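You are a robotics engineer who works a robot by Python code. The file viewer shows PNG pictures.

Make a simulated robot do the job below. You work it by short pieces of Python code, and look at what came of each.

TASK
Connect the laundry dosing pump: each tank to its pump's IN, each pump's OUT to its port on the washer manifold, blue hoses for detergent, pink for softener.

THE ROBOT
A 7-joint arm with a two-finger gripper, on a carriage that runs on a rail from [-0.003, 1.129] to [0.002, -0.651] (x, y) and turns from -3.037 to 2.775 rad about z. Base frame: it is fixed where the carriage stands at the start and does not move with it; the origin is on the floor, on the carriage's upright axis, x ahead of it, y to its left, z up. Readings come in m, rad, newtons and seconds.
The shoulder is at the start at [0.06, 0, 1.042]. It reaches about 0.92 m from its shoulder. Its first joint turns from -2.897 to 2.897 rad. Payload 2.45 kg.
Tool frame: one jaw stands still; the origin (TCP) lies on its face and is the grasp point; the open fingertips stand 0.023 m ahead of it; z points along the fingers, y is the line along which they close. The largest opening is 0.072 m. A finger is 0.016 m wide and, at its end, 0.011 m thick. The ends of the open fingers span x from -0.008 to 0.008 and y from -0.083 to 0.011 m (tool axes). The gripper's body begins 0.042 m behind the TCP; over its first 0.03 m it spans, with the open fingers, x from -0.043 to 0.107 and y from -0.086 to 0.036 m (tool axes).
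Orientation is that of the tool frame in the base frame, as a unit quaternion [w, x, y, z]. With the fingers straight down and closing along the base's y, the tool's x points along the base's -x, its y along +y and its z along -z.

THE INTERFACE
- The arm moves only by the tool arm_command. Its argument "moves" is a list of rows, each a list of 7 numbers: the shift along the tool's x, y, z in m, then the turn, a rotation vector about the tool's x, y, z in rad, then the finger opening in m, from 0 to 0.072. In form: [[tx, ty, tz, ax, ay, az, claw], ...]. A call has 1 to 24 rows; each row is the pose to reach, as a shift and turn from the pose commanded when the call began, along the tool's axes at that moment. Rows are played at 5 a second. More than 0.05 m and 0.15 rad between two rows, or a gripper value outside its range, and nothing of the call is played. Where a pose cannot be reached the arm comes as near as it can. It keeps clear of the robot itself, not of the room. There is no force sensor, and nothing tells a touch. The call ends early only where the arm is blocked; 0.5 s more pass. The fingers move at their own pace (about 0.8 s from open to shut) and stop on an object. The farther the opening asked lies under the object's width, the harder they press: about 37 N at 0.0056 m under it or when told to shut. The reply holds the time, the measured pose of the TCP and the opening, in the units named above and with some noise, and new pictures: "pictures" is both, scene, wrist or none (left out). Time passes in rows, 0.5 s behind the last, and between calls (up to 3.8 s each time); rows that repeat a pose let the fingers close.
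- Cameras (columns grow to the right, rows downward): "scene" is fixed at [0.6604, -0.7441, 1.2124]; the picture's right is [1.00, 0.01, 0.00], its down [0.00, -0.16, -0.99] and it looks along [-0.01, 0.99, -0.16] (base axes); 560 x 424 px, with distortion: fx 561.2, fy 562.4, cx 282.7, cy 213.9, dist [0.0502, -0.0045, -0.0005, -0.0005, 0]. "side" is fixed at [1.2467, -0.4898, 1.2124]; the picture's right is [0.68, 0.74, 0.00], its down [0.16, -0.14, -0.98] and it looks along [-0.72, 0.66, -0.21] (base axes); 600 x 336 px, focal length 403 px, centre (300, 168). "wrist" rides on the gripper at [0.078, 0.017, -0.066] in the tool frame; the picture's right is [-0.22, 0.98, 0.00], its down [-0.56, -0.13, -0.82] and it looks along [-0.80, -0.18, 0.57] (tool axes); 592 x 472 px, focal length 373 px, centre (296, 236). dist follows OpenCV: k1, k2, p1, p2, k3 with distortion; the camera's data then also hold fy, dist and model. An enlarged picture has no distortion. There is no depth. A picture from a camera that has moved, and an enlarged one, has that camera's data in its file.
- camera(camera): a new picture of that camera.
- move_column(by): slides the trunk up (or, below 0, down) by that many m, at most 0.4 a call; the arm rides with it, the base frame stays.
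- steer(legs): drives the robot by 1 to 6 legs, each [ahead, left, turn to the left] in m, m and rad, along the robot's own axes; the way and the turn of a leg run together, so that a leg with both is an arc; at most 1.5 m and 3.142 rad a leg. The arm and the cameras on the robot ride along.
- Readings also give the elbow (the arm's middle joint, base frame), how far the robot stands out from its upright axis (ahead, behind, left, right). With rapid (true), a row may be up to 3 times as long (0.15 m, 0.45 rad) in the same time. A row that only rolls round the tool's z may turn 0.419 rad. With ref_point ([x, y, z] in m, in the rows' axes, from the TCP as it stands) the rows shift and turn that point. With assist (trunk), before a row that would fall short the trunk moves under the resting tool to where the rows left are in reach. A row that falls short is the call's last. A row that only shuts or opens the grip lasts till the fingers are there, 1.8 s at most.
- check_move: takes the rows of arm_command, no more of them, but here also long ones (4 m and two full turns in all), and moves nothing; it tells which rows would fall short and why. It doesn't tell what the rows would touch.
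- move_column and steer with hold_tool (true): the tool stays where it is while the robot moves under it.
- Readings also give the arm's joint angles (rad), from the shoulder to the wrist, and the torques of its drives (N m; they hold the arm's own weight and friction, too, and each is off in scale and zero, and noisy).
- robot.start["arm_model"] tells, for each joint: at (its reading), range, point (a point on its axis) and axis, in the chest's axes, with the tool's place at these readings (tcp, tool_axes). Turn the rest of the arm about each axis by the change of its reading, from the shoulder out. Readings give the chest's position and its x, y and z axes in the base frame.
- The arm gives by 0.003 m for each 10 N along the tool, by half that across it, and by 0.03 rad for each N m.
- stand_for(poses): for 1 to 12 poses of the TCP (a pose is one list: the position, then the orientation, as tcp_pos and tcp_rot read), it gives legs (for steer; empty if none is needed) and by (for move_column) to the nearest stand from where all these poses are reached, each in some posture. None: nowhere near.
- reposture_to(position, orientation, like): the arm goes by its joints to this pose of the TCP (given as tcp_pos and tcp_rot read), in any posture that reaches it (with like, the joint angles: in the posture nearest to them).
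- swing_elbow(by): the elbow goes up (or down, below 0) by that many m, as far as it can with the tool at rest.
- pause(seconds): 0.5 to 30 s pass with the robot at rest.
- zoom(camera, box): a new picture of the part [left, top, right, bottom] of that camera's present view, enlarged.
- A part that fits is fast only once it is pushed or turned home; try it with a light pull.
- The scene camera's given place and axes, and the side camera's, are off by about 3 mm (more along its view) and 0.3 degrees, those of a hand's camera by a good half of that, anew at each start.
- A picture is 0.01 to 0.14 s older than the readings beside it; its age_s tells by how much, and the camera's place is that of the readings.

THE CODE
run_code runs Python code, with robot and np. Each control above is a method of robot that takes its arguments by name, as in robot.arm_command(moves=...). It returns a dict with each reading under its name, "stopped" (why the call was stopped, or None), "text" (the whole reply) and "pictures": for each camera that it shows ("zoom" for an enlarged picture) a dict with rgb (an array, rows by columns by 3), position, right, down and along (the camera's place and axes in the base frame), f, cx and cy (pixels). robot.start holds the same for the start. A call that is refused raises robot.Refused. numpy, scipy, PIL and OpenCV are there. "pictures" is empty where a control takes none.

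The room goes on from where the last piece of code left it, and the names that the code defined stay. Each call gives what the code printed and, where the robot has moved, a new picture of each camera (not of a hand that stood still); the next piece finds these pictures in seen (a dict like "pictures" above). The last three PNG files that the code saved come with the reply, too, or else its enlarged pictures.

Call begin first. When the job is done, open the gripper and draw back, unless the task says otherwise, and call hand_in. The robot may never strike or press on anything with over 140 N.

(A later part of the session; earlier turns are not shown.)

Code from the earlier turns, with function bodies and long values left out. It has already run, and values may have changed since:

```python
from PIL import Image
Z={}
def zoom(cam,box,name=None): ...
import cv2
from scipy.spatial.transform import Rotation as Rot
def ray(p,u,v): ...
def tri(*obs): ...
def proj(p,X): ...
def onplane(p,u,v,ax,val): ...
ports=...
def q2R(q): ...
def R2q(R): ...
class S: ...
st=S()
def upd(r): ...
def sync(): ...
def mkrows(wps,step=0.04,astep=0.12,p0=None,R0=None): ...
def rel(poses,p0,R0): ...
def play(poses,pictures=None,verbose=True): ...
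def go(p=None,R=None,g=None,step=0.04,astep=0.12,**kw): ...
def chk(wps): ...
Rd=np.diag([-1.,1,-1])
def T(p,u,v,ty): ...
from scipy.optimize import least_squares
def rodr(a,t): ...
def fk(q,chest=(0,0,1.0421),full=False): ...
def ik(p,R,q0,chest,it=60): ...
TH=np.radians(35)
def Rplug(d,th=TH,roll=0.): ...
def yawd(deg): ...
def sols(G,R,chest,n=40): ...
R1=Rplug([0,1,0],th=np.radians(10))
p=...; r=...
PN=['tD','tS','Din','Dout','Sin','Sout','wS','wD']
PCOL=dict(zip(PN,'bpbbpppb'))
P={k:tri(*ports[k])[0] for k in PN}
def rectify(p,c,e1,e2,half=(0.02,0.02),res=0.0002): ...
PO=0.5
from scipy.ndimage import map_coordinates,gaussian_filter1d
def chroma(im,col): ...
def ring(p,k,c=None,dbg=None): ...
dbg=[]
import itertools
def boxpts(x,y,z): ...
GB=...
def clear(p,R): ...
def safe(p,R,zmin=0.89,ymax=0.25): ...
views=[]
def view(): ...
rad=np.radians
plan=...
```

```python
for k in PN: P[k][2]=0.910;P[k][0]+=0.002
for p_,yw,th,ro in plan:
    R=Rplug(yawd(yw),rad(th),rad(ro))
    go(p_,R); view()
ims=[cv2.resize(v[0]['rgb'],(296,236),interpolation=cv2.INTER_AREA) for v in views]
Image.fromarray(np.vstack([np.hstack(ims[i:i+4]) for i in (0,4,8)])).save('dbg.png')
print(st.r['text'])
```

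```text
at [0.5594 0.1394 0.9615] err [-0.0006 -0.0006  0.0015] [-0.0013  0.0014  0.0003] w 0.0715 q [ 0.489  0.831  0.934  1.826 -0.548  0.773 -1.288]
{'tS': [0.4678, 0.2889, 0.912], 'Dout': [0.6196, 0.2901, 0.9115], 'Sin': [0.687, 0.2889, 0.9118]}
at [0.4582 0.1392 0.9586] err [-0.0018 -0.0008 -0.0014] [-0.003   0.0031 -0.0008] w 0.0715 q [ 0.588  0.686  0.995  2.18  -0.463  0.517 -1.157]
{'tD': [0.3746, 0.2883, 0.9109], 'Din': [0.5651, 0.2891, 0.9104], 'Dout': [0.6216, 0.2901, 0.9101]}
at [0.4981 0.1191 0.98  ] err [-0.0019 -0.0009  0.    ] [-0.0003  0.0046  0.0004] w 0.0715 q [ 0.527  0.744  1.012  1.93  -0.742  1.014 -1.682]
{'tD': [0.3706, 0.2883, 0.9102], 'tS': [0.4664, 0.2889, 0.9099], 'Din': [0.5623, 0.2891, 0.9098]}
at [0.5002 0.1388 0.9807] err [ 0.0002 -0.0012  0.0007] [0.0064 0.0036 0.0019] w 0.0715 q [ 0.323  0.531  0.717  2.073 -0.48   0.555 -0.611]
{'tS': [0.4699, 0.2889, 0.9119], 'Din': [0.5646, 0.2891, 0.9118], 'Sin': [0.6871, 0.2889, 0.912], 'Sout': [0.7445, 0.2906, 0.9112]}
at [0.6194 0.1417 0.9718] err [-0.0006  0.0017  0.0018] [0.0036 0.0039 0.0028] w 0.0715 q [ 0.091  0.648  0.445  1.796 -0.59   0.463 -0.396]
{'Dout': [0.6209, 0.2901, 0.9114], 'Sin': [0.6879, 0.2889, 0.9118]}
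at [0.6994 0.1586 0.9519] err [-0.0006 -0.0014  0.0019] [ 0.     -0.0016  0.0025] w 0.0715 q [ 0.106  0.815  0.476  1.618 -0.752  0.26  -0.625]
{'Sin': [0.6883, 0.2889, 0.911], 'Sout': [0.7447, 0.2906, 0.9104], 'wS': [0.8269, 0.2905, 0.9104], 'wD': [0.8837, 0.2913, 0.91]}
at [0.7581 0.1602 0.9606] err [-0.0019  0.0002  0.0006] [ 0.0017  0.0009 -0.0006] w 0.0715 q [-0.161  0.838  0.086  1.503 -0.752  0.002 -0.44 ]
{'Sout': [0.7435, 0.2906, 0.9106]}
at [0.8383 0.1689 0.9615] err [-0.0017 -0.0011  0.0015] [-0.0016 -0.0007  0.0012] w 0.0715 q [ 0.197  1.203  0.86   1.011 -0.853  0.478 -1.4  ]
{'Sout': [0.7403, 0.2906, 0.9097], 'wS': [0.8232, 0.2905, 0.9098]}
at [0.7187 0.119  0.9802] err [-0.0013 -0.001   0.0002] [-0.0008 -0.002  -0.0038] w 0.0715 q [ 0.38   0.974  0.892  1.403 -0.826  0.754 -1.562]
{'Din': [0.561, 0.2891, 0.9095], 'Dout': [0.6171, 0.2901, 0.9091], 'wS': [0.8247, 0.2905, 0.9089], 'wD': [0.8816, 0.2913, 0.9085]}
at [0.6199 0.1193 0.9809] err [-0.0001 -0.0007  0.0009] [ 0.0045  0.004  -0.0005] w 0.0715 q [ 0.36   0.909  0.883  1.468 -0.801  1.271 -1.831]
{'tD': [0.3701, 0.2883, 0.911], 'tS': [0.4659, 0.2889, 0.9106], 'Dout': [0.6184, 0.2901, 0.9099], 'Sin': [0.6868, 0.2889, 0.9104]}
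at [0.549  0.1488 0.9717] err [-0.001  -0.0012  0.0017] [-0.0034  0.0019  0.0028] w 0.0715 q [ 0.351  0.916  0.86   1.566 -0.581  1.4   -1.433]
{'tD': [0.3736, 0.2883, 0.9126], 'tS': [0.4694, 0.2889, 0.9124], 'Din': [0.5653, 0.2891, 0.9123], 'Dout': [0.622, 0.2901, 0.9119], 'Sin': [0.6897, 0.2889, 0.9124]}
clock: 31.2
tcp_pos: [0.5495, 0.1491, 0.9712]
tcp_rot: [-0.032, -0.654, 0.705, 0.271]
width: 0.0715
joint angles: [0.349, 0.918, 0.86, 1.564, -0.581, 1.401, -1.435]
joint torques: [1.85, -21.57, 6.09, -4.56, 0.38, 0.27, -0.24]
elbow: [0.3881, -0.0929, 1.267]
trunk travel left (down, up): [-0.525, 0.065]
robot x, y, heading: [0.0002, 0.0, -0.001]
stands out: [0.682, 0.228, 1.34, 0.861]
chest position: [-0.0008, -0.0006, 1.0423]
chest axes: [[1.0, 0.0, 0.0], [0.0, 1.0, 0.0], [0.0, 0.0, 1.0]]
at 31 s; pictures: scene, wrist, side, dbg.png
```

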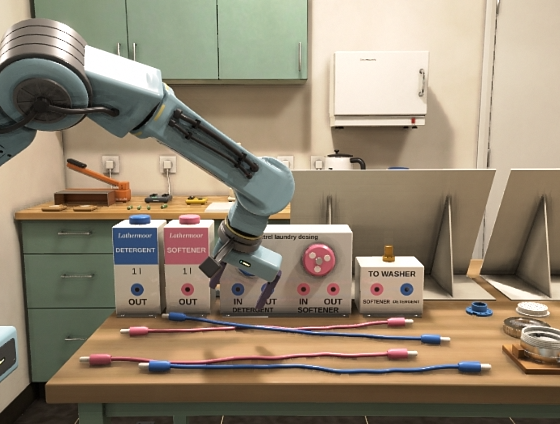

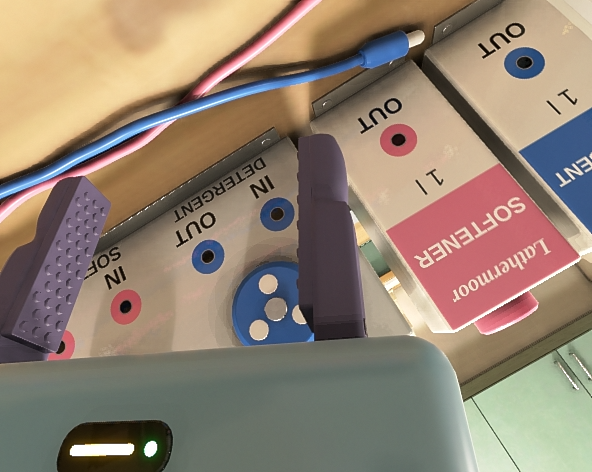

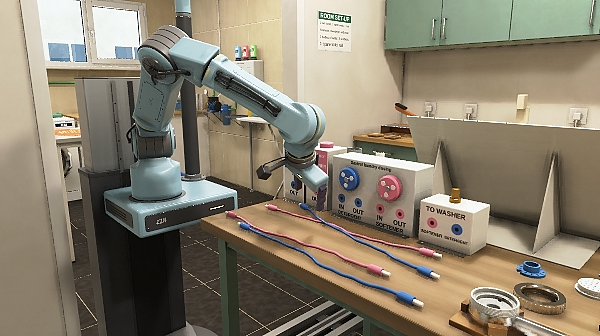

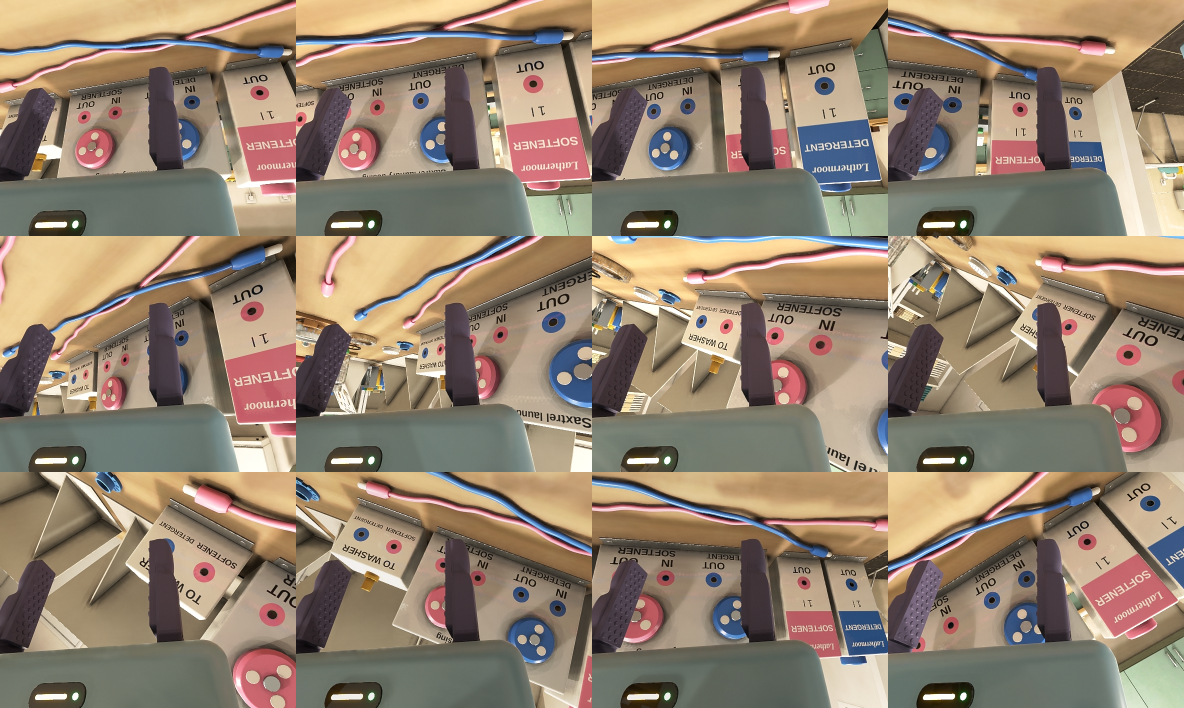

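```python
def corr(p,x):
    """apply a correction (rotvec, shift) given in the camera's own axes"""
    C=np.stack([p['right'],p['down'],p['along']],1)
    U,_,Vt=np.linalg.svd(C);C=U@Vt
    q=dict(p);q['position']=np.array(p['position'])+C@x[3:6]
    C2=C@Rot.from_rotvec(x[:3]).as_matrix()
    q['right'],q['down'],q['along']=C2.T
    return q
def model(x):
    xs=x[6:14];y0,z0,sl,sz=x[14:18]
    return {k:np.array([xs[i],y0+sl*(xs[i]-0.62),z0+sz*(xs[i]-0.62)]) for i,k in enumerate(PN)}
def res(x):
    M=model(x);out=[]
    for p,obs,_ in views:
        pc=corr(p,x[:6])
        for k,o in obs.items(): out+=list((proj(pc,M[k])[0]-o[0])/0.5)
    return np.r_[out,x[:3]/0.004,x[3:6]/0.002,x[17]/0.001]
x0=np.r_[np.zeros(6),[P[k][0] for k in PN],0.29,0.91,0,0]
f=least_squares(res,x0,x_scale=1e-3)
cov=np.linalg.inv(f.jac.T@f.jac)
print(f.x,'\n',np.sqrt(np.diag(cov)));print('rms px',np.sqrt(np.mean(f.fun[:-7]**2))*0.5)
M=model(f.x);print(M);print(np.diff(f.x[6:14]))
for p,obs,_ in views:
    pc=corr(p,f.x[:6]);print({k:np.round((onplane(pc,*o[0],1,M[k][1])-M[k])[[0,2]]*1000,1).tolist() for k,o in obs.items()})
```

```text
[-0.0036 -0.0099 -0.0032 -0.0008 -0.0029 -0.0008  0.3775  0.4716  0.5665  0.6224  0.6902  0.7456  0.8269  0.8831  0.2854  0.9101 -0.001   0.0023] 
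 [0.0015 0.0016 0.0007 0.0005 0.0006 0.0002 0.0004 0.0003 0.0003 0.0002 0.0002 0.0003 0.0003 0.0005 0.0002 0.0003 0.0016 0.0007]
rms px 0.6353908315284836
{'tD': array([0.3775, 0.2856, 0.9096]), 'tS': array([0.4716, 0.2855, 0.9098]), 'Din': array([0.5665, 0.2854, 0.91  ]), 'Dout': array([0.6224, 0.2854, 0.9101]), 'Sin': array([0.6902, 0.2853, 0.9103]), 'Sout': array([0.7456, 0.2852, 0.9104]), 'wS': array([0.8269, 0.2852, 0.9106]), 'wD': array([0.8831, 0.2851, 0.9107])}
[0.0941 0.0949 0.0559 0.0678 0.0554 0.0813 0.0562]
{'tS': [-0.3, -0.2], 'Din': [-0.7, -0.1], 'Sin': [-1.2, -0.1], 'Sout': [-0.9, -0.1]}
{'tS': [-0.0, 0.3], 'Dout': [-0.7, 0.3], 'Sin': [-0.8, 0.3]}
{'tD': [0.6, -0.7], 'Din': [0.9, -0.8], 'Dout': [0.9, -0.9]}
{'tD': [-1.2, -0.0], 'tS': [-0.7, -0.1], 'Din': [-0.7, -0.1]}
{'tS': [0.0, 0.0], 'Din': [-0.4, 0.2], 'Sin': [-0.7, 0.3], 'Sout': [-0.4, 0.4]}
{'Dout': [-0.5, -0.0], 'Sin': [-0.8, -0.0]}
{'Sin': [0.6, -0.1], 'Sout': [0.6, -0.2], 'wS': [0.8, 0.0], 'wD': [0.4, 0.0]}
{'Sout': [0.2, 0.6]}
{'Sout': [-0.3, -0.0], 'wS': [-0.4, 0.2]}
{'Din': [0.7, -0.1], 'Dout': [0.3, -0.1], 'wS': [0.2, 0.0], 'wD': [-0.2, -0.0]}
{'tD': [0.5, 0.4], 'tS': [0.6, 0.2], 'Dout': [0.1, 0.0], 'Sin': [0.0, -0.0]}
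{'tD': [-0.3, 0.0], 'tS': [0.4, 0.1], 'Din': [0.5, 0.2], 'Dout': [0.7, 0.2], 'Sin': [1.0, 0.3]}
at 31 s; pictures: none, as the robot has not moved
```

```python
XC=f.x[:6].copy()
# nominal camera in tool frame (average)
p=views[-1][0]
C=np.stack([p['right'],p['down'],p['along']],1)
print(st.Rm.T@C, st.Rm.T@(p['position']-st.pm))
z=zoom('wrist',[240,110,390,230],'f')
def toolpts(v): return st.pm+np.atleast_2d(v)@st.Rm.T
def draw(img,p,lines,col,S=2):
    for L in lines:
        uv=(proj(p,L)*S-0.5)
        cv2.polylines(img,[np.round(uv*16).astype(np.int32)],False,col,1,cv2.LINE_AA,4)
def up(p,S=2): return cv2.resize(np.ascontiguousarray(p['rgb']),None,fx=S,fy=S,interpolation=cv2.INTER_CUBIC)
img=up(z)
fl=[toolpts([[0.008,0,-0.03],[0.008,0,0.023],[0.008,0.011,0.023],[0.008,0.011,0.0]]),toolpts([[0.008,0,0.023],[-0.008,0,0.023],[-0.008,0,-0.03]])]
draw(img,z,fl,(0,255,0));draw(img,corr(z,XC),fl,(255,255,0))
Image.fromarray(img).save('dbg.png')
```

```text
[[-0.2164 -0.5611 -0.799 ]
 [ 0.9763 -0.1235 -0.1777]
 [ 0.001  -0.8185  0.5744]] [ 0.0774  0.0164 -0.0676]
f wrist [240, 110, 390, 230] (472, 592, 3) 1465.7 221.3 495.6
at 31 s; pictures: dbg.png
```

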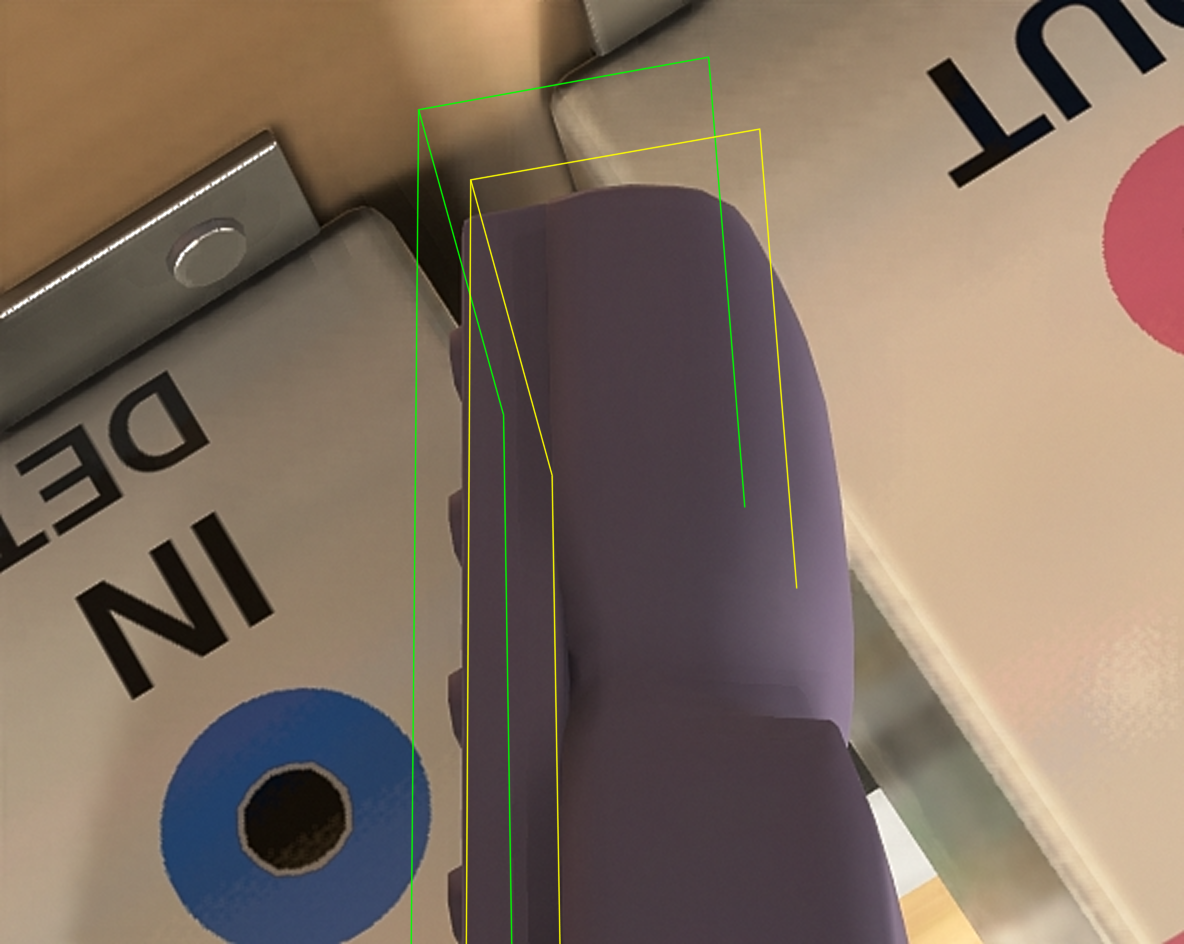

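```python
P={k:v.copy() for k,v in M.items()}
for k in P: P[k][2]=0.9101
go([0.62,0.10,1.02],Rplug(yawd(60),rad(15)))
chk([([0.78,0.13,1.0],Rplug(yawd(0),rad(15)),0.072)])
go([0.78,0.13,1.0],Rplug(yawd(0),rad(15)))
def ringfix(z,k,c):
    return ring(z,k,c)
fixobs={'scene':[],'side':[]}
for cam,names in (('scene',['c1','c2']),('side',['s1','s2'])):
    for n in names:
        for k in PN:
            o=ring(Z[n],k,P[k]+np.array([0,0,-0.004]))
            if o is not None and o[3]<2.5: fixobs[cam].append((Z[n],P[k],o[0]));print(cam,n,k,o[1]-P[k],o[2],o[3])
```

```text
at [0.6189 0.0995 1.0217] err [-0.0011 -0.0005  0.0017] [ 0.0005 -0.0021  0.0009] w 0.0715 q [ 0.333  0.677  0.686  1.628 -0.545  0.923 -0.902]
every row is in reach
at [0.7782 0.1281 0.9996] err [-0.0018 -0.0019 -0.0004] [ 0.0022  0.0012 -0.0017] w 0.0715 q [-0.113  1.005  0.201  0.859 -0.592  1.223 -0.035]
scene c1 tD [-0.0083  0.     -0.0089] 0.012116085023602872 0.2714785352777841
scene c1 tS [-0.0067  0.     -0.0084] 0.012104779086849388 0.29254139934822854
scene c1 Din [-0.0059  0.     -0.008 ] 0.012138361512147132 0.30768860407338694
scene c1 Dout [-0.0055  0.     -0.0077] 0.012127853142354867 0.3187385673397895
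scene c2 Sin [-0.005   0.     -0.0074] 0.012116926258752332 0.29191011647044623
scene c2 Sout [-0.0044  0.     -0.0071] 0.012063606193603953 0.3283154621820517
scene c2 wS [-0.0035  0.     -0.0065] 0.012128575778068093 0.29554618130521115
scene c2 wD [-0.0035  0.     -0.0063] 0.012085974797627522 0.36195137188929416
side s1 tD [-0.0051  0.     -0.0021] 0.012053095579660056 0.9524193147456544
side s1 tS [-0.0034  0.     -0.0018] 0.012076076027862506 0.6575103457898527
side s1 Din [-0.0026  0.     -0.0013] 0.012113876979285123 0.5329373842789813
side s1 Dout [-0.0021  0.     -0.0011] 0.012087836582600299 0.6335432549006724
side s1 Sin [-0.0016  0.     -0.0007] 0.012084941386504365 0.5358493996181328
side s1 Sout [-0.0009  0.     -0.0005] 0.01200957861623573 0.46073028746143446
side s2 Dout [-0.0021  0.     -0.0011] 0.012076816516961082 0.6034298081470573
side s2 Sin [-0.0016  0.     -0.0007] 0.012099073992139884 0.4679995131139151
side s2 Sout [-0.0009  0.     -0.0005] 0.01201163362978913 0.4365465625858333
side s2 wS [-0.      0.      0.0001] 0.01209532790682732 0.4638765895578428
side s2 wD [-0.      0.      0.0003] 0.012046379789398771 0.32308664362726847
at 35 s; pictures: scene, wrist, side
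```

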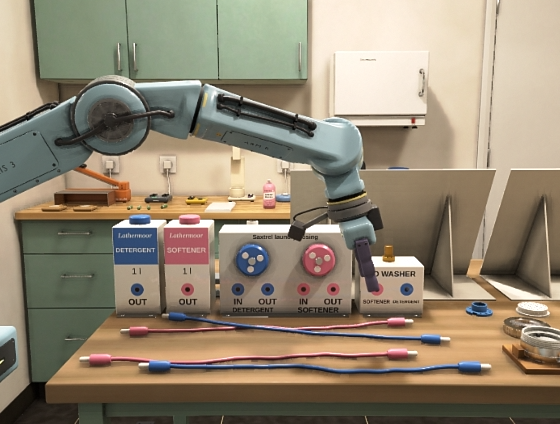

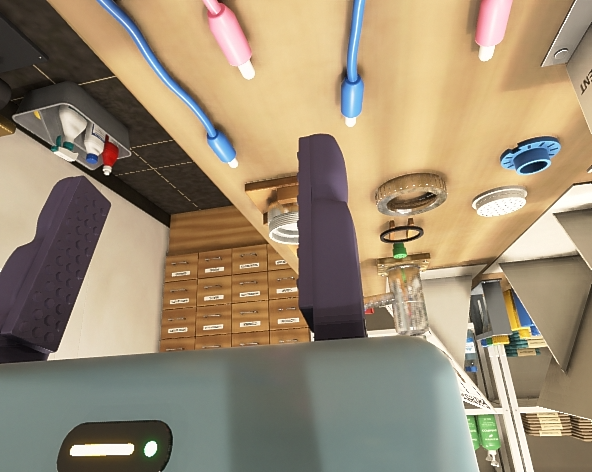

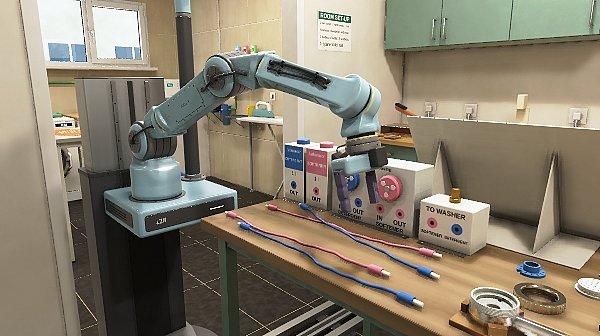

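```python
XF={}
for cam in fixobs:
    def rs(x):
        out=[]
        for z,X,uv in fixobs[cam]: out+=list((proj(corr(z,x),X)[0]-uv)/z['f']/0.0005)
        return np.r_[out,x[:3]/0.004,x[3:5]/0.003,x[5]/0.008]
    f=least_squares(rs,np.zeros(6),x_scale=1e-3);XF[cam]=f.x;print(cam,f.x,np.sqrt(np.mean(f.fun[:-6]**2)))
XF['wrist']=XC
def cz(cam,box):
    return corr(robot.zoom(camera=cam,box=[int(b) for b in box])['pictures']['zoom'],XF[cam])
def cam(c): return corr(robot.camera(camera=c)['pictures'][c],XF[c])
SZ={'scene':(560,424),'side':(600,336),'wrist':(592,472)}
def zat(c,X,w=0.09):
    p=cam(c);uv=proj(p,X)[0];d=(np.array(X)-p['position'])@p['along'];W,H=SZ[c]
    bw=min(W,max(W/6,w/d*p['f']));bh=bw*H/W
    l=np.clip(uv[0]-bw/2,0,W-bw);t=np.clip(uv[1]-bh/2,0,H-bh)
    return cz(c,[l,t,l+bw,t+bh])
a=zat('scene',[0.90,0.04,0.868]);b=zat('side',[0.90,0.04,0.868]);c_=zat('wrist',[0.82,0.09,0.868],0.08)
Z['a'],Z['b'],Z['c']=a,b,c_
```

```text
scene [ 0.004   0.004   0.004   0.0015 -0.0019  0.0076] 0.2785408444225766
side [0.0015 0.0027 0.0037 0.0001 0.0009 0.0055] 0.2414441080432156
at 35 s; pictures: 085_zoom.png, 087_zoom.png, 089_zoom.png
```

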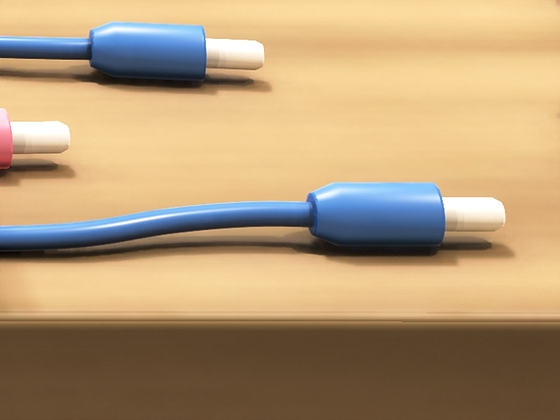

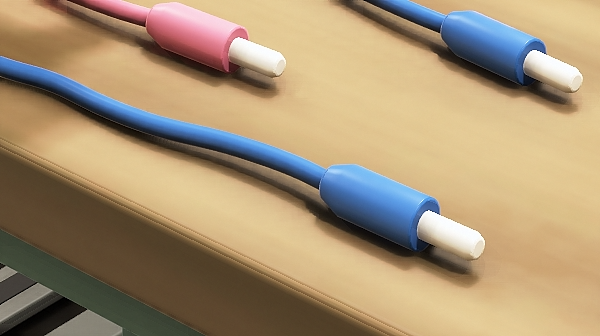

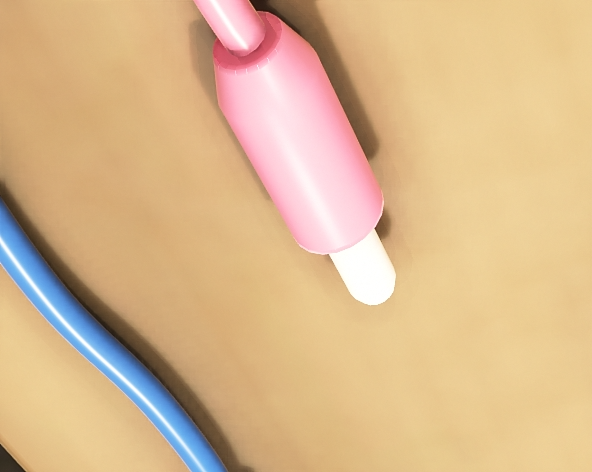

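```python
SH=dict(rb=0.008,Lb=0.032,Ltap=0.006,rr=0.0055,rt=0.0042,Lt=0.016,ch=0.0015)
def frame(d):
    d=d/np.linalg.norm(d);a=np.cross([0,0,1.],d);a/=np.linalg.norm(a);return d,a,np.cross(d,a)
ANG=np.linspace(0,2*np.pi,48,endpoint=False)
def circs(F,d,prof):
    d,a,b=frame(d)
    return np.vstack([F+s*d+r*(np.cos(ANG)[:,None]*a+np.sin(ANG)[:,None]*b) for s,r in prof])
def parts(F,d,sh=None):
    sh=sh or SH
    return (circs(F,d,[(0,sh['rb']-0.0004),(-0.0006,sh['rb']),(-sh['Lb']+sh['Ltap'],sh['rb']),(-sh['Lb'],sh['rr'])]),
            circs(F,d,[(0,sh['rt']),(sh['Lt']-sh['ch'],sh['rt']),(sh['Lt'],sh['rt']-sh['ch']*0.8)]))
def dirof(yw,pt): return np.array([np.cos(yw)*np.cos(pt),np.sin(yw)*np.cos(pt),np.sin(pt)])
def feat(p):
    if '_f' not in p:
        im=cv2.GaussianBlur(p['rgb'].astype(np.float32),(0,0),1.0)+8
        s=im.sum(2,keepdims=True)
        p['_f']=np.concatenate([im/s*3.0,0.25*np.log(s)],2)
    return p['_f']
def hitbox(o,X,lo,hi):
    d=X-o
    with np.errstate(divide='ignore',invalid='ignore'):
        t1=(lo-o)/d;t2=(hi-o)/d
    tn=np.minimum(t1,t2).max(1);tf=np.maximum(t1,t2).min(1)
    return (tn<tf)&(tn<1.5)&(tf>0)
def occl(p,X):
    if 'tool' not in p: return np.zeros(len(X),bool)
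    tp,tR,w=p['tool'];o=tR.T@(p['position']-tp);Xl=(X-tp)@tR;m=0.0008
    B=[([-0.008-m,-m,-0.045],[0.008+m,0.014+m,0.023+m]),([-0.008-m,-w-0.014-m,-0.045],[0.008+m,-w+m,0.023+m]),([-0.023,-0.087,-0.08],[0.023,0.031,-0.041])]
    return np.any([hitbox(o,Xl,np.array(a),np.array(b)) for a,b in B],0)
def samples(p,F,d,sh):
    pb,ptp=parts(F,d,sh);ub,ut=proj(p,pb),proj(p,ptp)
    hb=cv2.convexHull(ub.astype(np.float32),returnPoints=False)[:,0];ht=cv2.convexHull(ut.astype(np.float32),returnPoints=False)[:,0]
    behind=(p['position']-F)@d<0
    out=[];H,W=p['rgb'].shape[:2];sc=p['f']/((F-p['position'])@p['along'])
    d_,a_,b_=frame(d);rear=proj(p,F-d_*(SH['Lb']+0.003))[0]
    for j,(u,h,X3) in enumerate(((ub,hb,pb),(ut,ht,ptp))):
        cen=u[h].mean(0);acc=0
        for i in range(len(h)):
            i0,i1=h[i],h[(i+1)%len(h)];e=u[i1]-u[i0];L=np.linalg.norm(e)
            if L<1e-6: continue
            n=np.array([e[1],-e[0]])/L
            if n@(u[i0]-cen)<0:n=-n
            stp=0.001*sc
            while acc<L:
                t=acc/L;acc+=stp;q=u[i0]+t*e
                if not(4<q[0]<W-4 and 4<q[1]<H-4): continue
                qq=(float(q[0]),float(q[1]))
                if j==0:
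                    if not behind and cv2.pointPolygonTest(ut[ht].astype(np.float32),qq,True)>-0.0005*sc: continue
                    if np.linalg.norm(q-rear)<0.0055*sc: continue
                else:
                    ins=cv2.pointPolygonTest(ub[hb].astype(np.float32),qq,True)
                    if behind and ins>-0.0005*sc: continue
                if occl(p,(X3[i0]*(1-t)+X3[i1]*t)[None])[0]: continue
                out.append((j,i0,i1,t,q,n))
            acc-=L
    return out,sc
def fitplug(pics,F,yw,pt=0.,zprior=None,ptprior=None,shape=False,rng_=(0.004,0.002,0.001,0.0007),show=True,prior=None):
    keys=list(SH) if shape else []
    keys=[k for k in keys if k not in('ch',)]
    x=np.r_[F,yw,pt,[SH[k] for k in keys]].astype(float)
    def un(x):
        sh=dict(SH);sh.update(zip(keys,x[5:]));return x[:3],dirof(x[3],x[4]),sh
    for R_ in rng_:
        data=[]
        for p in pics:
            sm,sc=samples(p,*un(x));ft=feat(p);tt=np.arange(-R_*sc-2,R_*sc+2.1,0.5);rows=[]
            for j,i0,i1,t,q,n in sm:
                c=q[None]+tt[:,None]*n-PO
                pr=np.stack([map_coordinates(ft[...,k],[c[:,1],c[:,0]],order=1,mode='nearest') for k in range(4)],1)
                g=np.linalg.norm(gaussian_filter1d(pr,2,axis=0,order=1),axis=1)*np.exp(-0.5*(tt/(R_*sc*1.2))**2)
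                i=np.argmax(g)
                if 0<i<len(tt)-1 and g[i]>0.004: rows.append((j,i0,i1,t,*(q+tt[i]*n),*n))
            if rows: data.append((p,np.array(rows),sc))
        def rs(x):
            pr=np.vstack(parts(*un(x)));off=4*48;out=[]
            for p,rw,sc in data:
                u=proj(p,pr);a=(rw[:,0]*off+rw[:,1]).astype(int);b=(rw[:,0]*off+rw[:,2]).astype(int)
                q=u[a]*(1-rw[:,3:4])+u[b]*rw[:,3:4]
                e=((q-rw[:,4:6])*rw[:,6:8]).sum(1)/sc/(R_/4)
                out+=list(np.sign(e)*np.sqrt(np.log1p(e*e))*p.get('wt',1.0))
            if zprior is not None: out.append((x[2]-zprior)/0.00002)
            if ptprior is not None: out.append((x[4]-ptprior)/0.002)
            if prior is not None: out+=list(prior(x))
            return np.array(out)
        f=least_squares(rs,x,x_scale=np.r_[[1e-3]*3,0.05,0.05,[1e-3]*len(keys)],diff_step=1e-5,max_nfev=40);x=f.x
    F,d,sh=un(x)
    print('F',F,'yaw %.1f pitch %.1f'%(np.degrees(x[3]),np.degrees(x[4])),'n',[len(a[1]) for a in data],'cost',round(2*f.cost/len(f.fun),2),{k:round(float(sh[k]),4) for k in keys})
    if show: overlay(pics,F,d,sh)
    return F,d,sh
def overlay(pics,F,d,sh=None,name='dbg.png'):
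    ims=[]
    for p in pics:
        img=np.ascontiguousarray(p['rgb']).copy()
        for X in parts(F,d,sh):
            h=cv2.convexHull((proj(p,X)-0.5).astype(np.float32))
            cv2.polylines(img,[np.round(h*16).astype(np.int32)],True,(0,255,0),1,cv2.LINE_AA,4)
        ims.append(np.pad(img,((0,472-img.shape[0]),(0,600-img.shape[1]),(0,0))))
    if len(ims)==4: out=np.vstack([np.hstack(ims[:2]),np.hstack(ims[2:])])
    else: out=np.hstack(ims)
    Image.fromarray(out).save(name)
F0=tri((a,441,214),(b,428,226))[0];print(F0)
w=zat('wrist',F0,0.08)
r1=fitplug([a,b,w],F0,0.0,shape=True)
```

```text
[0.9381 0.04   0.8682]
F [0.9368 0.0413 0.8676] yaw -0.1 pitch 0.7 n [117, 116, 88] cost 0.5 {'rb': 0.0074, 'Lb': 0.029, 'Ltap': 0.0047, 'rr': 0.0052, 'rt': 0.0038, 'Lt': 0.0159}
at 35 s; pictures: dbg.png
```

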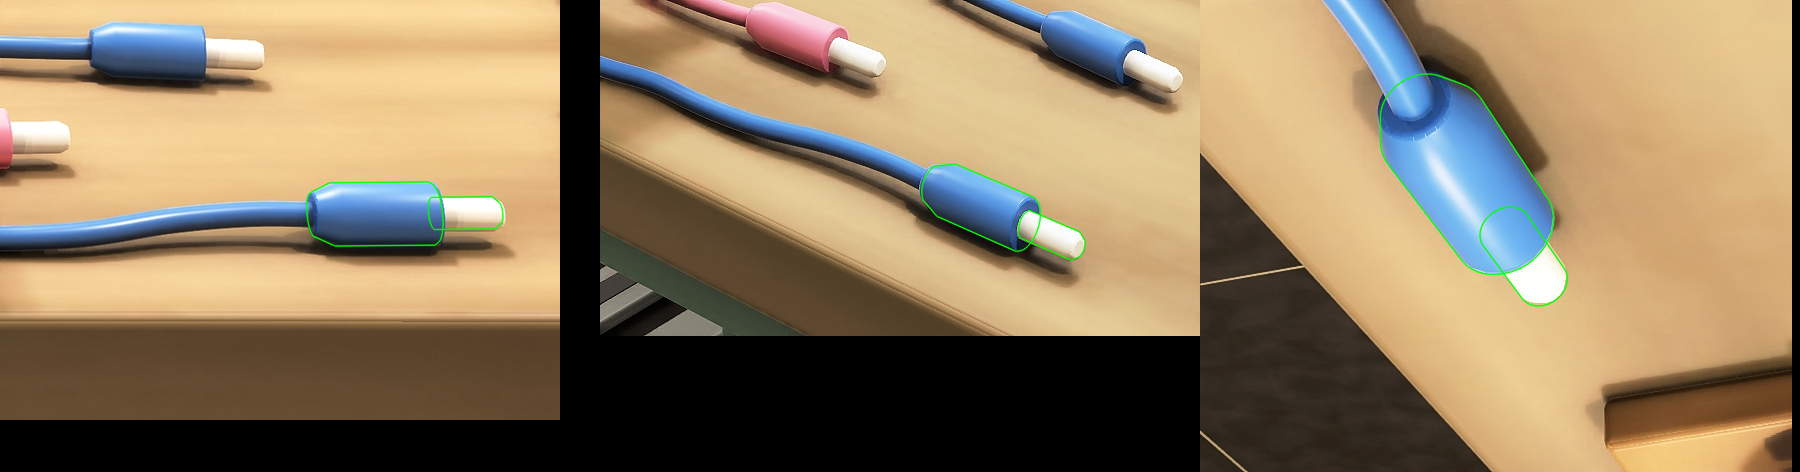

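```python
SH.update(rb=0.0075,Lb=0.0295,Ltap=0.005,rr=0.0052,rt=0.0039,Lt=0.016)
ZT=0.860;ZA=ZT+0.0075
def top(p,z=ZT+0.004,x=(0.28,1.04),y=(-0.02,0.31),res=0.0007):
    return rectify(p,[np.mean(x),np.mean(y),z],[1,0,0],[0,-1,0],(np.diff(x)[0]/2,np.diff(y)[0]/2),res)
def grid(img,x=(0.28,1.04),y=(-0.02,0.31),res=0.0007):
    img=img.copy()
    for gx in np.arange(np.ceil(x[0]*20)/20,x[1],0.05):
        u=int((gx-x[0])/res);cv2.line(img,(u,0),(u,img.shape[0]),(0,90,0),1);cv2.putText(img,'%.2f'%gx,(u+2,12),0,0.4,(0,255,0),1)
    for gy in np.arange(np.ceil(y[0]*20)/20,y[1],0.05):
        v=int((y[1]-gy)/res);cv2.line(img,(0,v),(img.shape[1],v),(0,90,0),1);cv2.putText(img,'%.2f'%gy,(2,v-2),0,0.4,(0,255,0),1)
    return img
def topview(name='top.png'):
    a=cz('scene',[40,170,310,374+30]);b=cz('scene',[270,200,540,404]);s=cz('side',[195,165,495,333])
    ta,tb=top(a),top(b);m=int((0.66-0.28)/0.0007);ta[:,m:]=tb[:,m:]
    Image.fromarray(np.vstack([grid(ta),grid(top(s))])).save(name)
topview()
F0=onplane(a,205,53,2,ZA);print(F0)
pics=[zat('scene',F0),zat('side',F0),zat('wrist',F0,0.08)]
BFR=fitplug(pics,F0,0.0)
```

```text
[0.9092 0.1456 0.8675]
F [0.9083 0.1463 0.8671] yaw -6.8 pitch 0.3 n [116, 112, 88] cost 0.62 {}
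at 35 s; pictures: top.png, dbg.png
```

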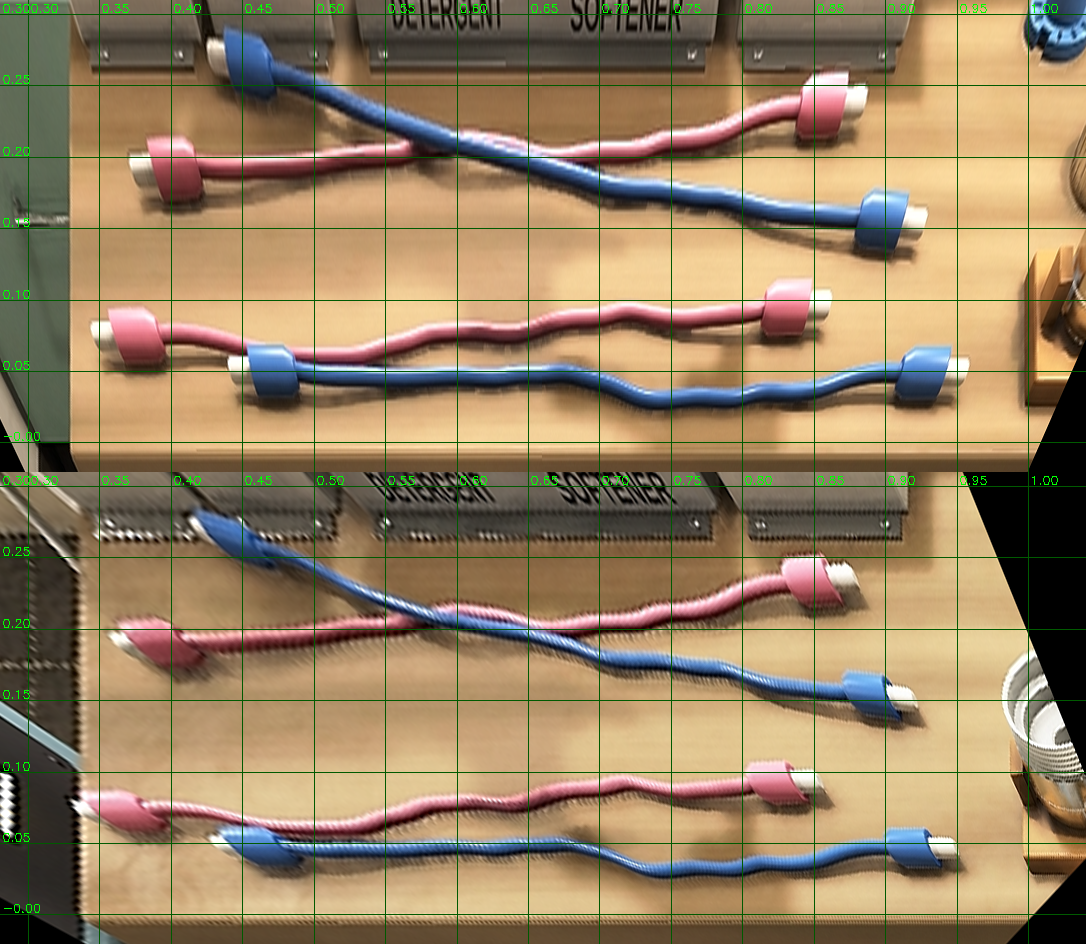

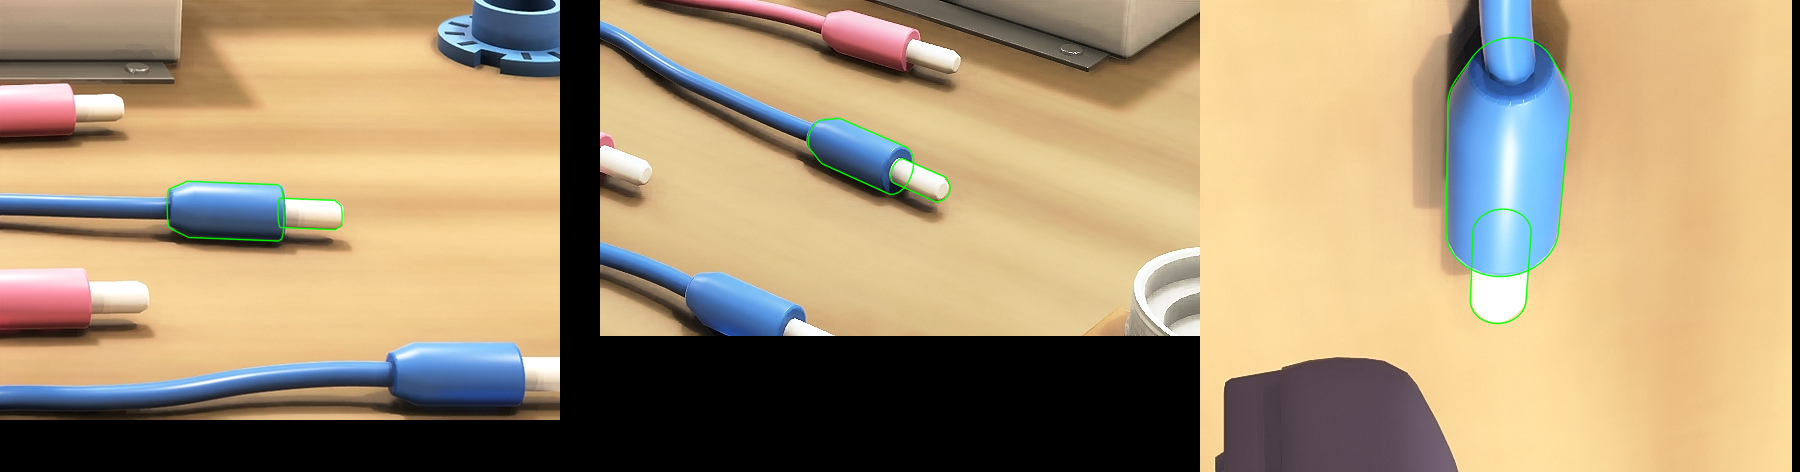

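```python
GP=np.array([0,-0.0075,0.0207]);SG=0.014
def settle():
    r=robot.pause(seconds=0.5);upd(r);return r
def precise(p,R,g=None,n=3,tol=0.0004,atol=0.004,step=0.02,verbose=True):
    p=np.array(p,float)
    off=st.p-st.pm
    go(p,R,g,step=step,verbose=False)
    for i in range(n):
        e=p-st.pm;ea=Rot.from_matrix(R@st.Rm.T).as_rotvec()
        if np.linalg.norm(e)<tol and np.linalg.norm(ea)<atol: break
        go(st.p+0.9*e,Rot.from_rotvec(0.7*ea).as_matrix()@st.R,verbose=False)
    if verbose: print('precise err',(st.pm-p)*1000,Rot.from_matrix(st.Rm@R.T).as_rotvec(),'cmd-off',(st.p-p)*1000,'w',st.w,'q',st.q)
def tag(p):
    p['tool']=(st.pm.copy(),st.Rm.copy(),st.w);return p
def three(F,cams=('scene','side','wrist')):
    return [tag(zat(c,F,0.08 if c=='wrist' else 0.09)) for c in cams]
def graspose(F,d,side=0.0,th=TH,roll=0.):
    R=Rplug(d,th,roll);return F-SG*d-R@GP+R[:,1]*side,R
F,d,_=BFR;d=d*[1,1,0];d/=np.linalg.norm(d);F=np.r_[F[:2],ZA]
pg,Rg=graspose(F,d,0.003)
print(pg,clear(pg,Rg))
Rin=Rplug([0,1,0],roll=rad(42));pin=P['wD']+[0,-SG,0]-Rin@GP
print(clear(pin,Rin))
chk([(pg+[-0.01,0,0.04],Rg,0.028),(pg,Rg,0.028),(pg+[-0.01,0,0.07],Rg,0),(pin+[0,-0.06,0.01],Rin,0),(pin+[0,0.005,0],Rin,0)])
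go(pg+[-0.01,0,0.06],Rg,0.028)
precise(pg+[0,0,0.025],Rg)
pics=three(F)
r_=fitplug(pics[2:],F,np.arctan2(d[1],d[0]),zprior=ZA,ptprior=0,show=False)
r2=fitplug(pics,F,np.arctan2(d[1],d[0]))
```

```text
[0.8838 0.1598 0.8845] {'cam': (0.8779, 0.2106), 'black': (0.9493, 0.1831), 'blue': (0.9062, 0.1968), 'fing': (0.861, 0.1699), 'wrist': (0.9488, 0.2237)}
{'cam': (0.8887, 0.1581), 'black': (0.9511, 0.2664), 'blue': (0.9138, 0.2532), 'fing': (0.8929, 0.279), 'wrist': (0.9354, 0.233)}
would fall short: row 2 (row 2: the arm is stretched; short by 0.018 m and 0.0 rad; another posture of the arm reaches the last pose; with assist the robot looks for a place from which the rows are in reach)
at [0.8735 0.1617 0.9465] err [-0.0003  0.0019  0.002 ] [ 0.0047  0.0064 -0.0019] w 0.0277 q [-0.229  1.386  0.084  0.255 -0.635  1.105  0.164]
STOP/short: None 
 clock: 37.1
tcp_pos: [0.8756, 0.1598, 0.9358]
tcp_rot: [0.298, 0.058, 0.953, -0.016]
width: 0.0277
joint angles: [-0.223, 1.428, 0.143, 0.222, -0.696, 1.094, 0.176]
joint torques: [2.08, -31.15, -0.83, -6.82, -0.44, -0.52, -0.12]
elbow: [0.4577, 0.0991, 1.0736]
out of reach, approached as far as the arm can: row 1 (row 1: the arm is stretched; short by 0.008 m and 0.0 rad)
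joints allow a turn about the tool's z of: [2.793, -3.142]
trunk travel left (down, up): [-0.525, 0.065]
robot x, y, heading: [0.0002, 0.0, -0.001]
stands out: [0.896, 0.228, 1.34, 0.861]
chest position: [-0.0006, 0.0004, 1.0521]
chest axes: [[1.0, 0.0, -0.0002], [0.0, 1.0, -0.0002], [0.0002, 0.0002, 1.0]] 
err [-0.0082  0.      0.0263] [ 0.0046  0.0045 -0.0018]
Traceback (most recent call last):
  File "code18", line 27, in <module>
    precise(pg+[0,0,0.025],Rg)
    ~~~~~~~^^^^^^^^^^^^^^^^^^^
  File "code18", line 8, in precise
    go(p,R,g,step=step,verbose=False)
    ~~^^^^^^^^^^^^^^^^^^^^^^^^^^^^^^^
  File "code5", line 47, in go
    return play(mkrows([(st.p if p is None else p,st.R if R is None else R,st.g if g is None else g)],step,astep),**kw)
  File "code5", line 43, in play
    raise RuntimeError('stopped')
RuntimeError: stopped
at 37 s; pictures: scene, wrist, side
```

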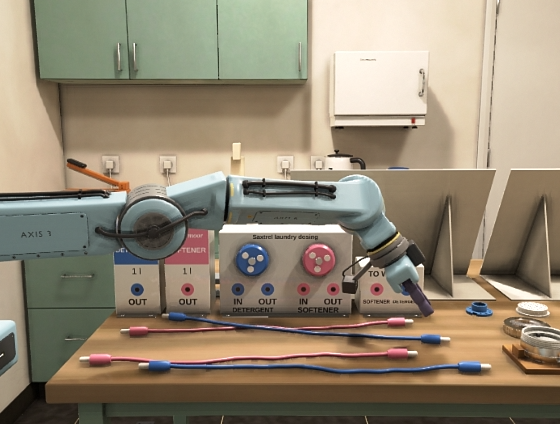

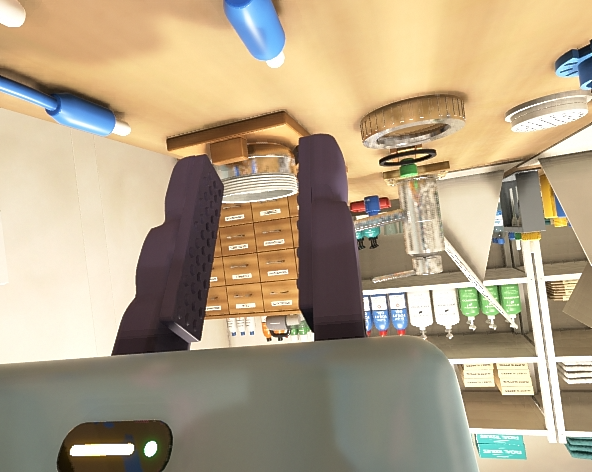

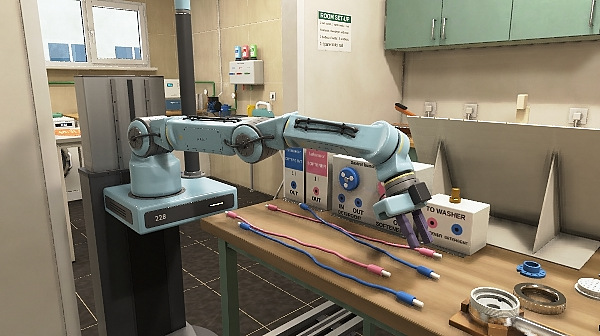

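```python
sync()
go([0.76,0.05,1.02],Rplug(yawd(0),rad(25)))
def steer(dy):
    r=robot.steer(legs=[[0,float(dy),0]]);upd(r);sync();print(r['text']);return r
go([0.74,-0.02,1.04])
steer(0.15)
def chest(): return np.array(st.r['chest position'])
def wrist_dist(p,R): return np.linalg.norm(p-0.1816*R[:,2]-chest()-[0.06,0,0])
print(wrist_dist(pg,Rg),wrist_dist(pin,Rin))
chk([(pg+[-0.01,0,0.04],Rg,0.028),(pg,Rg,0.028),(pg+[-0.01,0,0.07],Rg,0),(pin+[0,-0.06,0.01],Rin,0),(pin+[0,0.005,0],Rin,0)])
```

```text
at [0.759  0.0533 1.0209] err [-0.001   0.0033  0.0009] [-0.0011 -0.0032 -0.0043] w 0.0277 q [ 0.061  0.82   0.276  1.255 -0.592  0.784  0.14 ]
at [ 0.7401 -0.0197  1.0397] err [ 0.0001  0.0003 -0.0003] [-0.0011 -0.0012 -0.0043] w 0.0277 q [ 0.213  0.752  0.323  1.335 -0.545  0.768  0.012]
clock: 41.4
tcp_pos: [0.7393, 0.1288, 1.0409]
tcp_rot: [0.218, 0.002, 0.976, -0.001]
width: 0.0277
joint angles: [0.211, 0.752, 0.321, 1.333, -0.546, 0.768, 0.014]
joint torques: [1.59, -23.81, 1.77, -6.63, -0.25, -0.5, -0.3]
elbow: [0.3603, 0.0937, 1.3174]
trunk travel left (down, up): [-0.533, 0.057]
robot x, y, heading: [-0.0008, 0.1444, 0.007]
stands out: [0.759, 0.228, 1.193, 1.008]
chest position: [-0.0002, 0.1464, 1.0493]
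chest axes: [[1.0, 0.0001, 0.0], [-0.0001, 1.0, -0.0001], [0.0, 0.0001, 1.0]]
0.7212522236600635 0.7071950581799714
every row is in reach
at 41 s; pictures: scene, wrist, side
```

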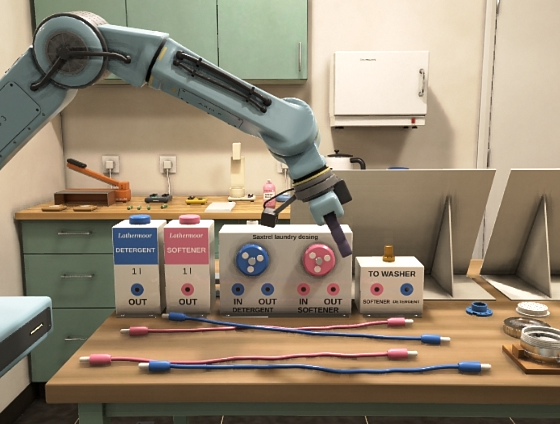

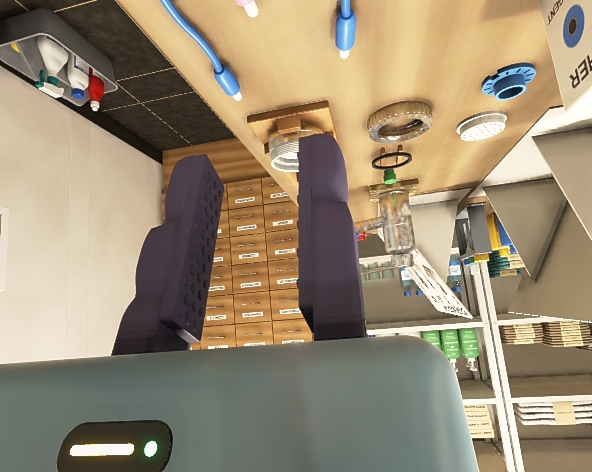

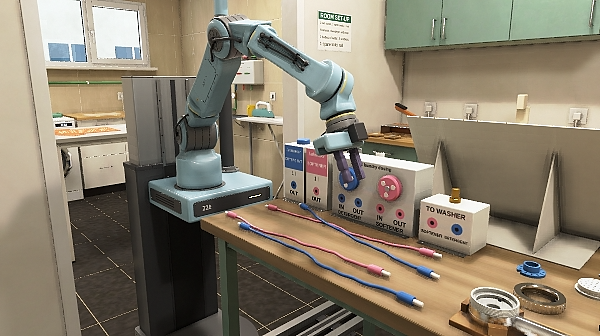

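```python
go(pg+[-0.01,0,0.06],Rg,0.028)
precise(pg+[0,0,0.02],Rg)
print(st.r['elbow'],chest())
pics=three(F)
r_=fitplug(pics[2:],F,np.arctan2(d[1],d[0]),zprior=ZA,ptprior=0,show=False)
r2=fitplug(pics,F,np.arctan2(d[1],d[0]))
```

```text
at [0.8741 0.1563 0.9462] err [ 0.0003 -0.0035  0.0017] [ 0.0001  0.0022 -0.0012] w 0.0277 q [ 0.024  1.204  0.185  0.696 -0.583  0.773  0.136]
precise err [-0.0468  0.9187 -0.5564] [-0.      0.0003 -0.0012] cmd-off [-1.4036  2.2896 -0.7476] w 0.0277 q [ 0.012  1.306  0.18   0.595 -0.578  0.77   0.131]
[0.4618, 0.1487, 1.1199] [-0.0009  0.1468  1.0506]
F [0.907  0.1453 0.8675] yaw -8.9 pitch -0.0 n [70] cost 1.26 {}
F [0.9085 0.1452 0.8676] yaw -8.3 pitch 1.1 n [100, 107, 68] cost 0.66 {}
at 46 s; pictures: scene, wrist, side, dbg.png
```

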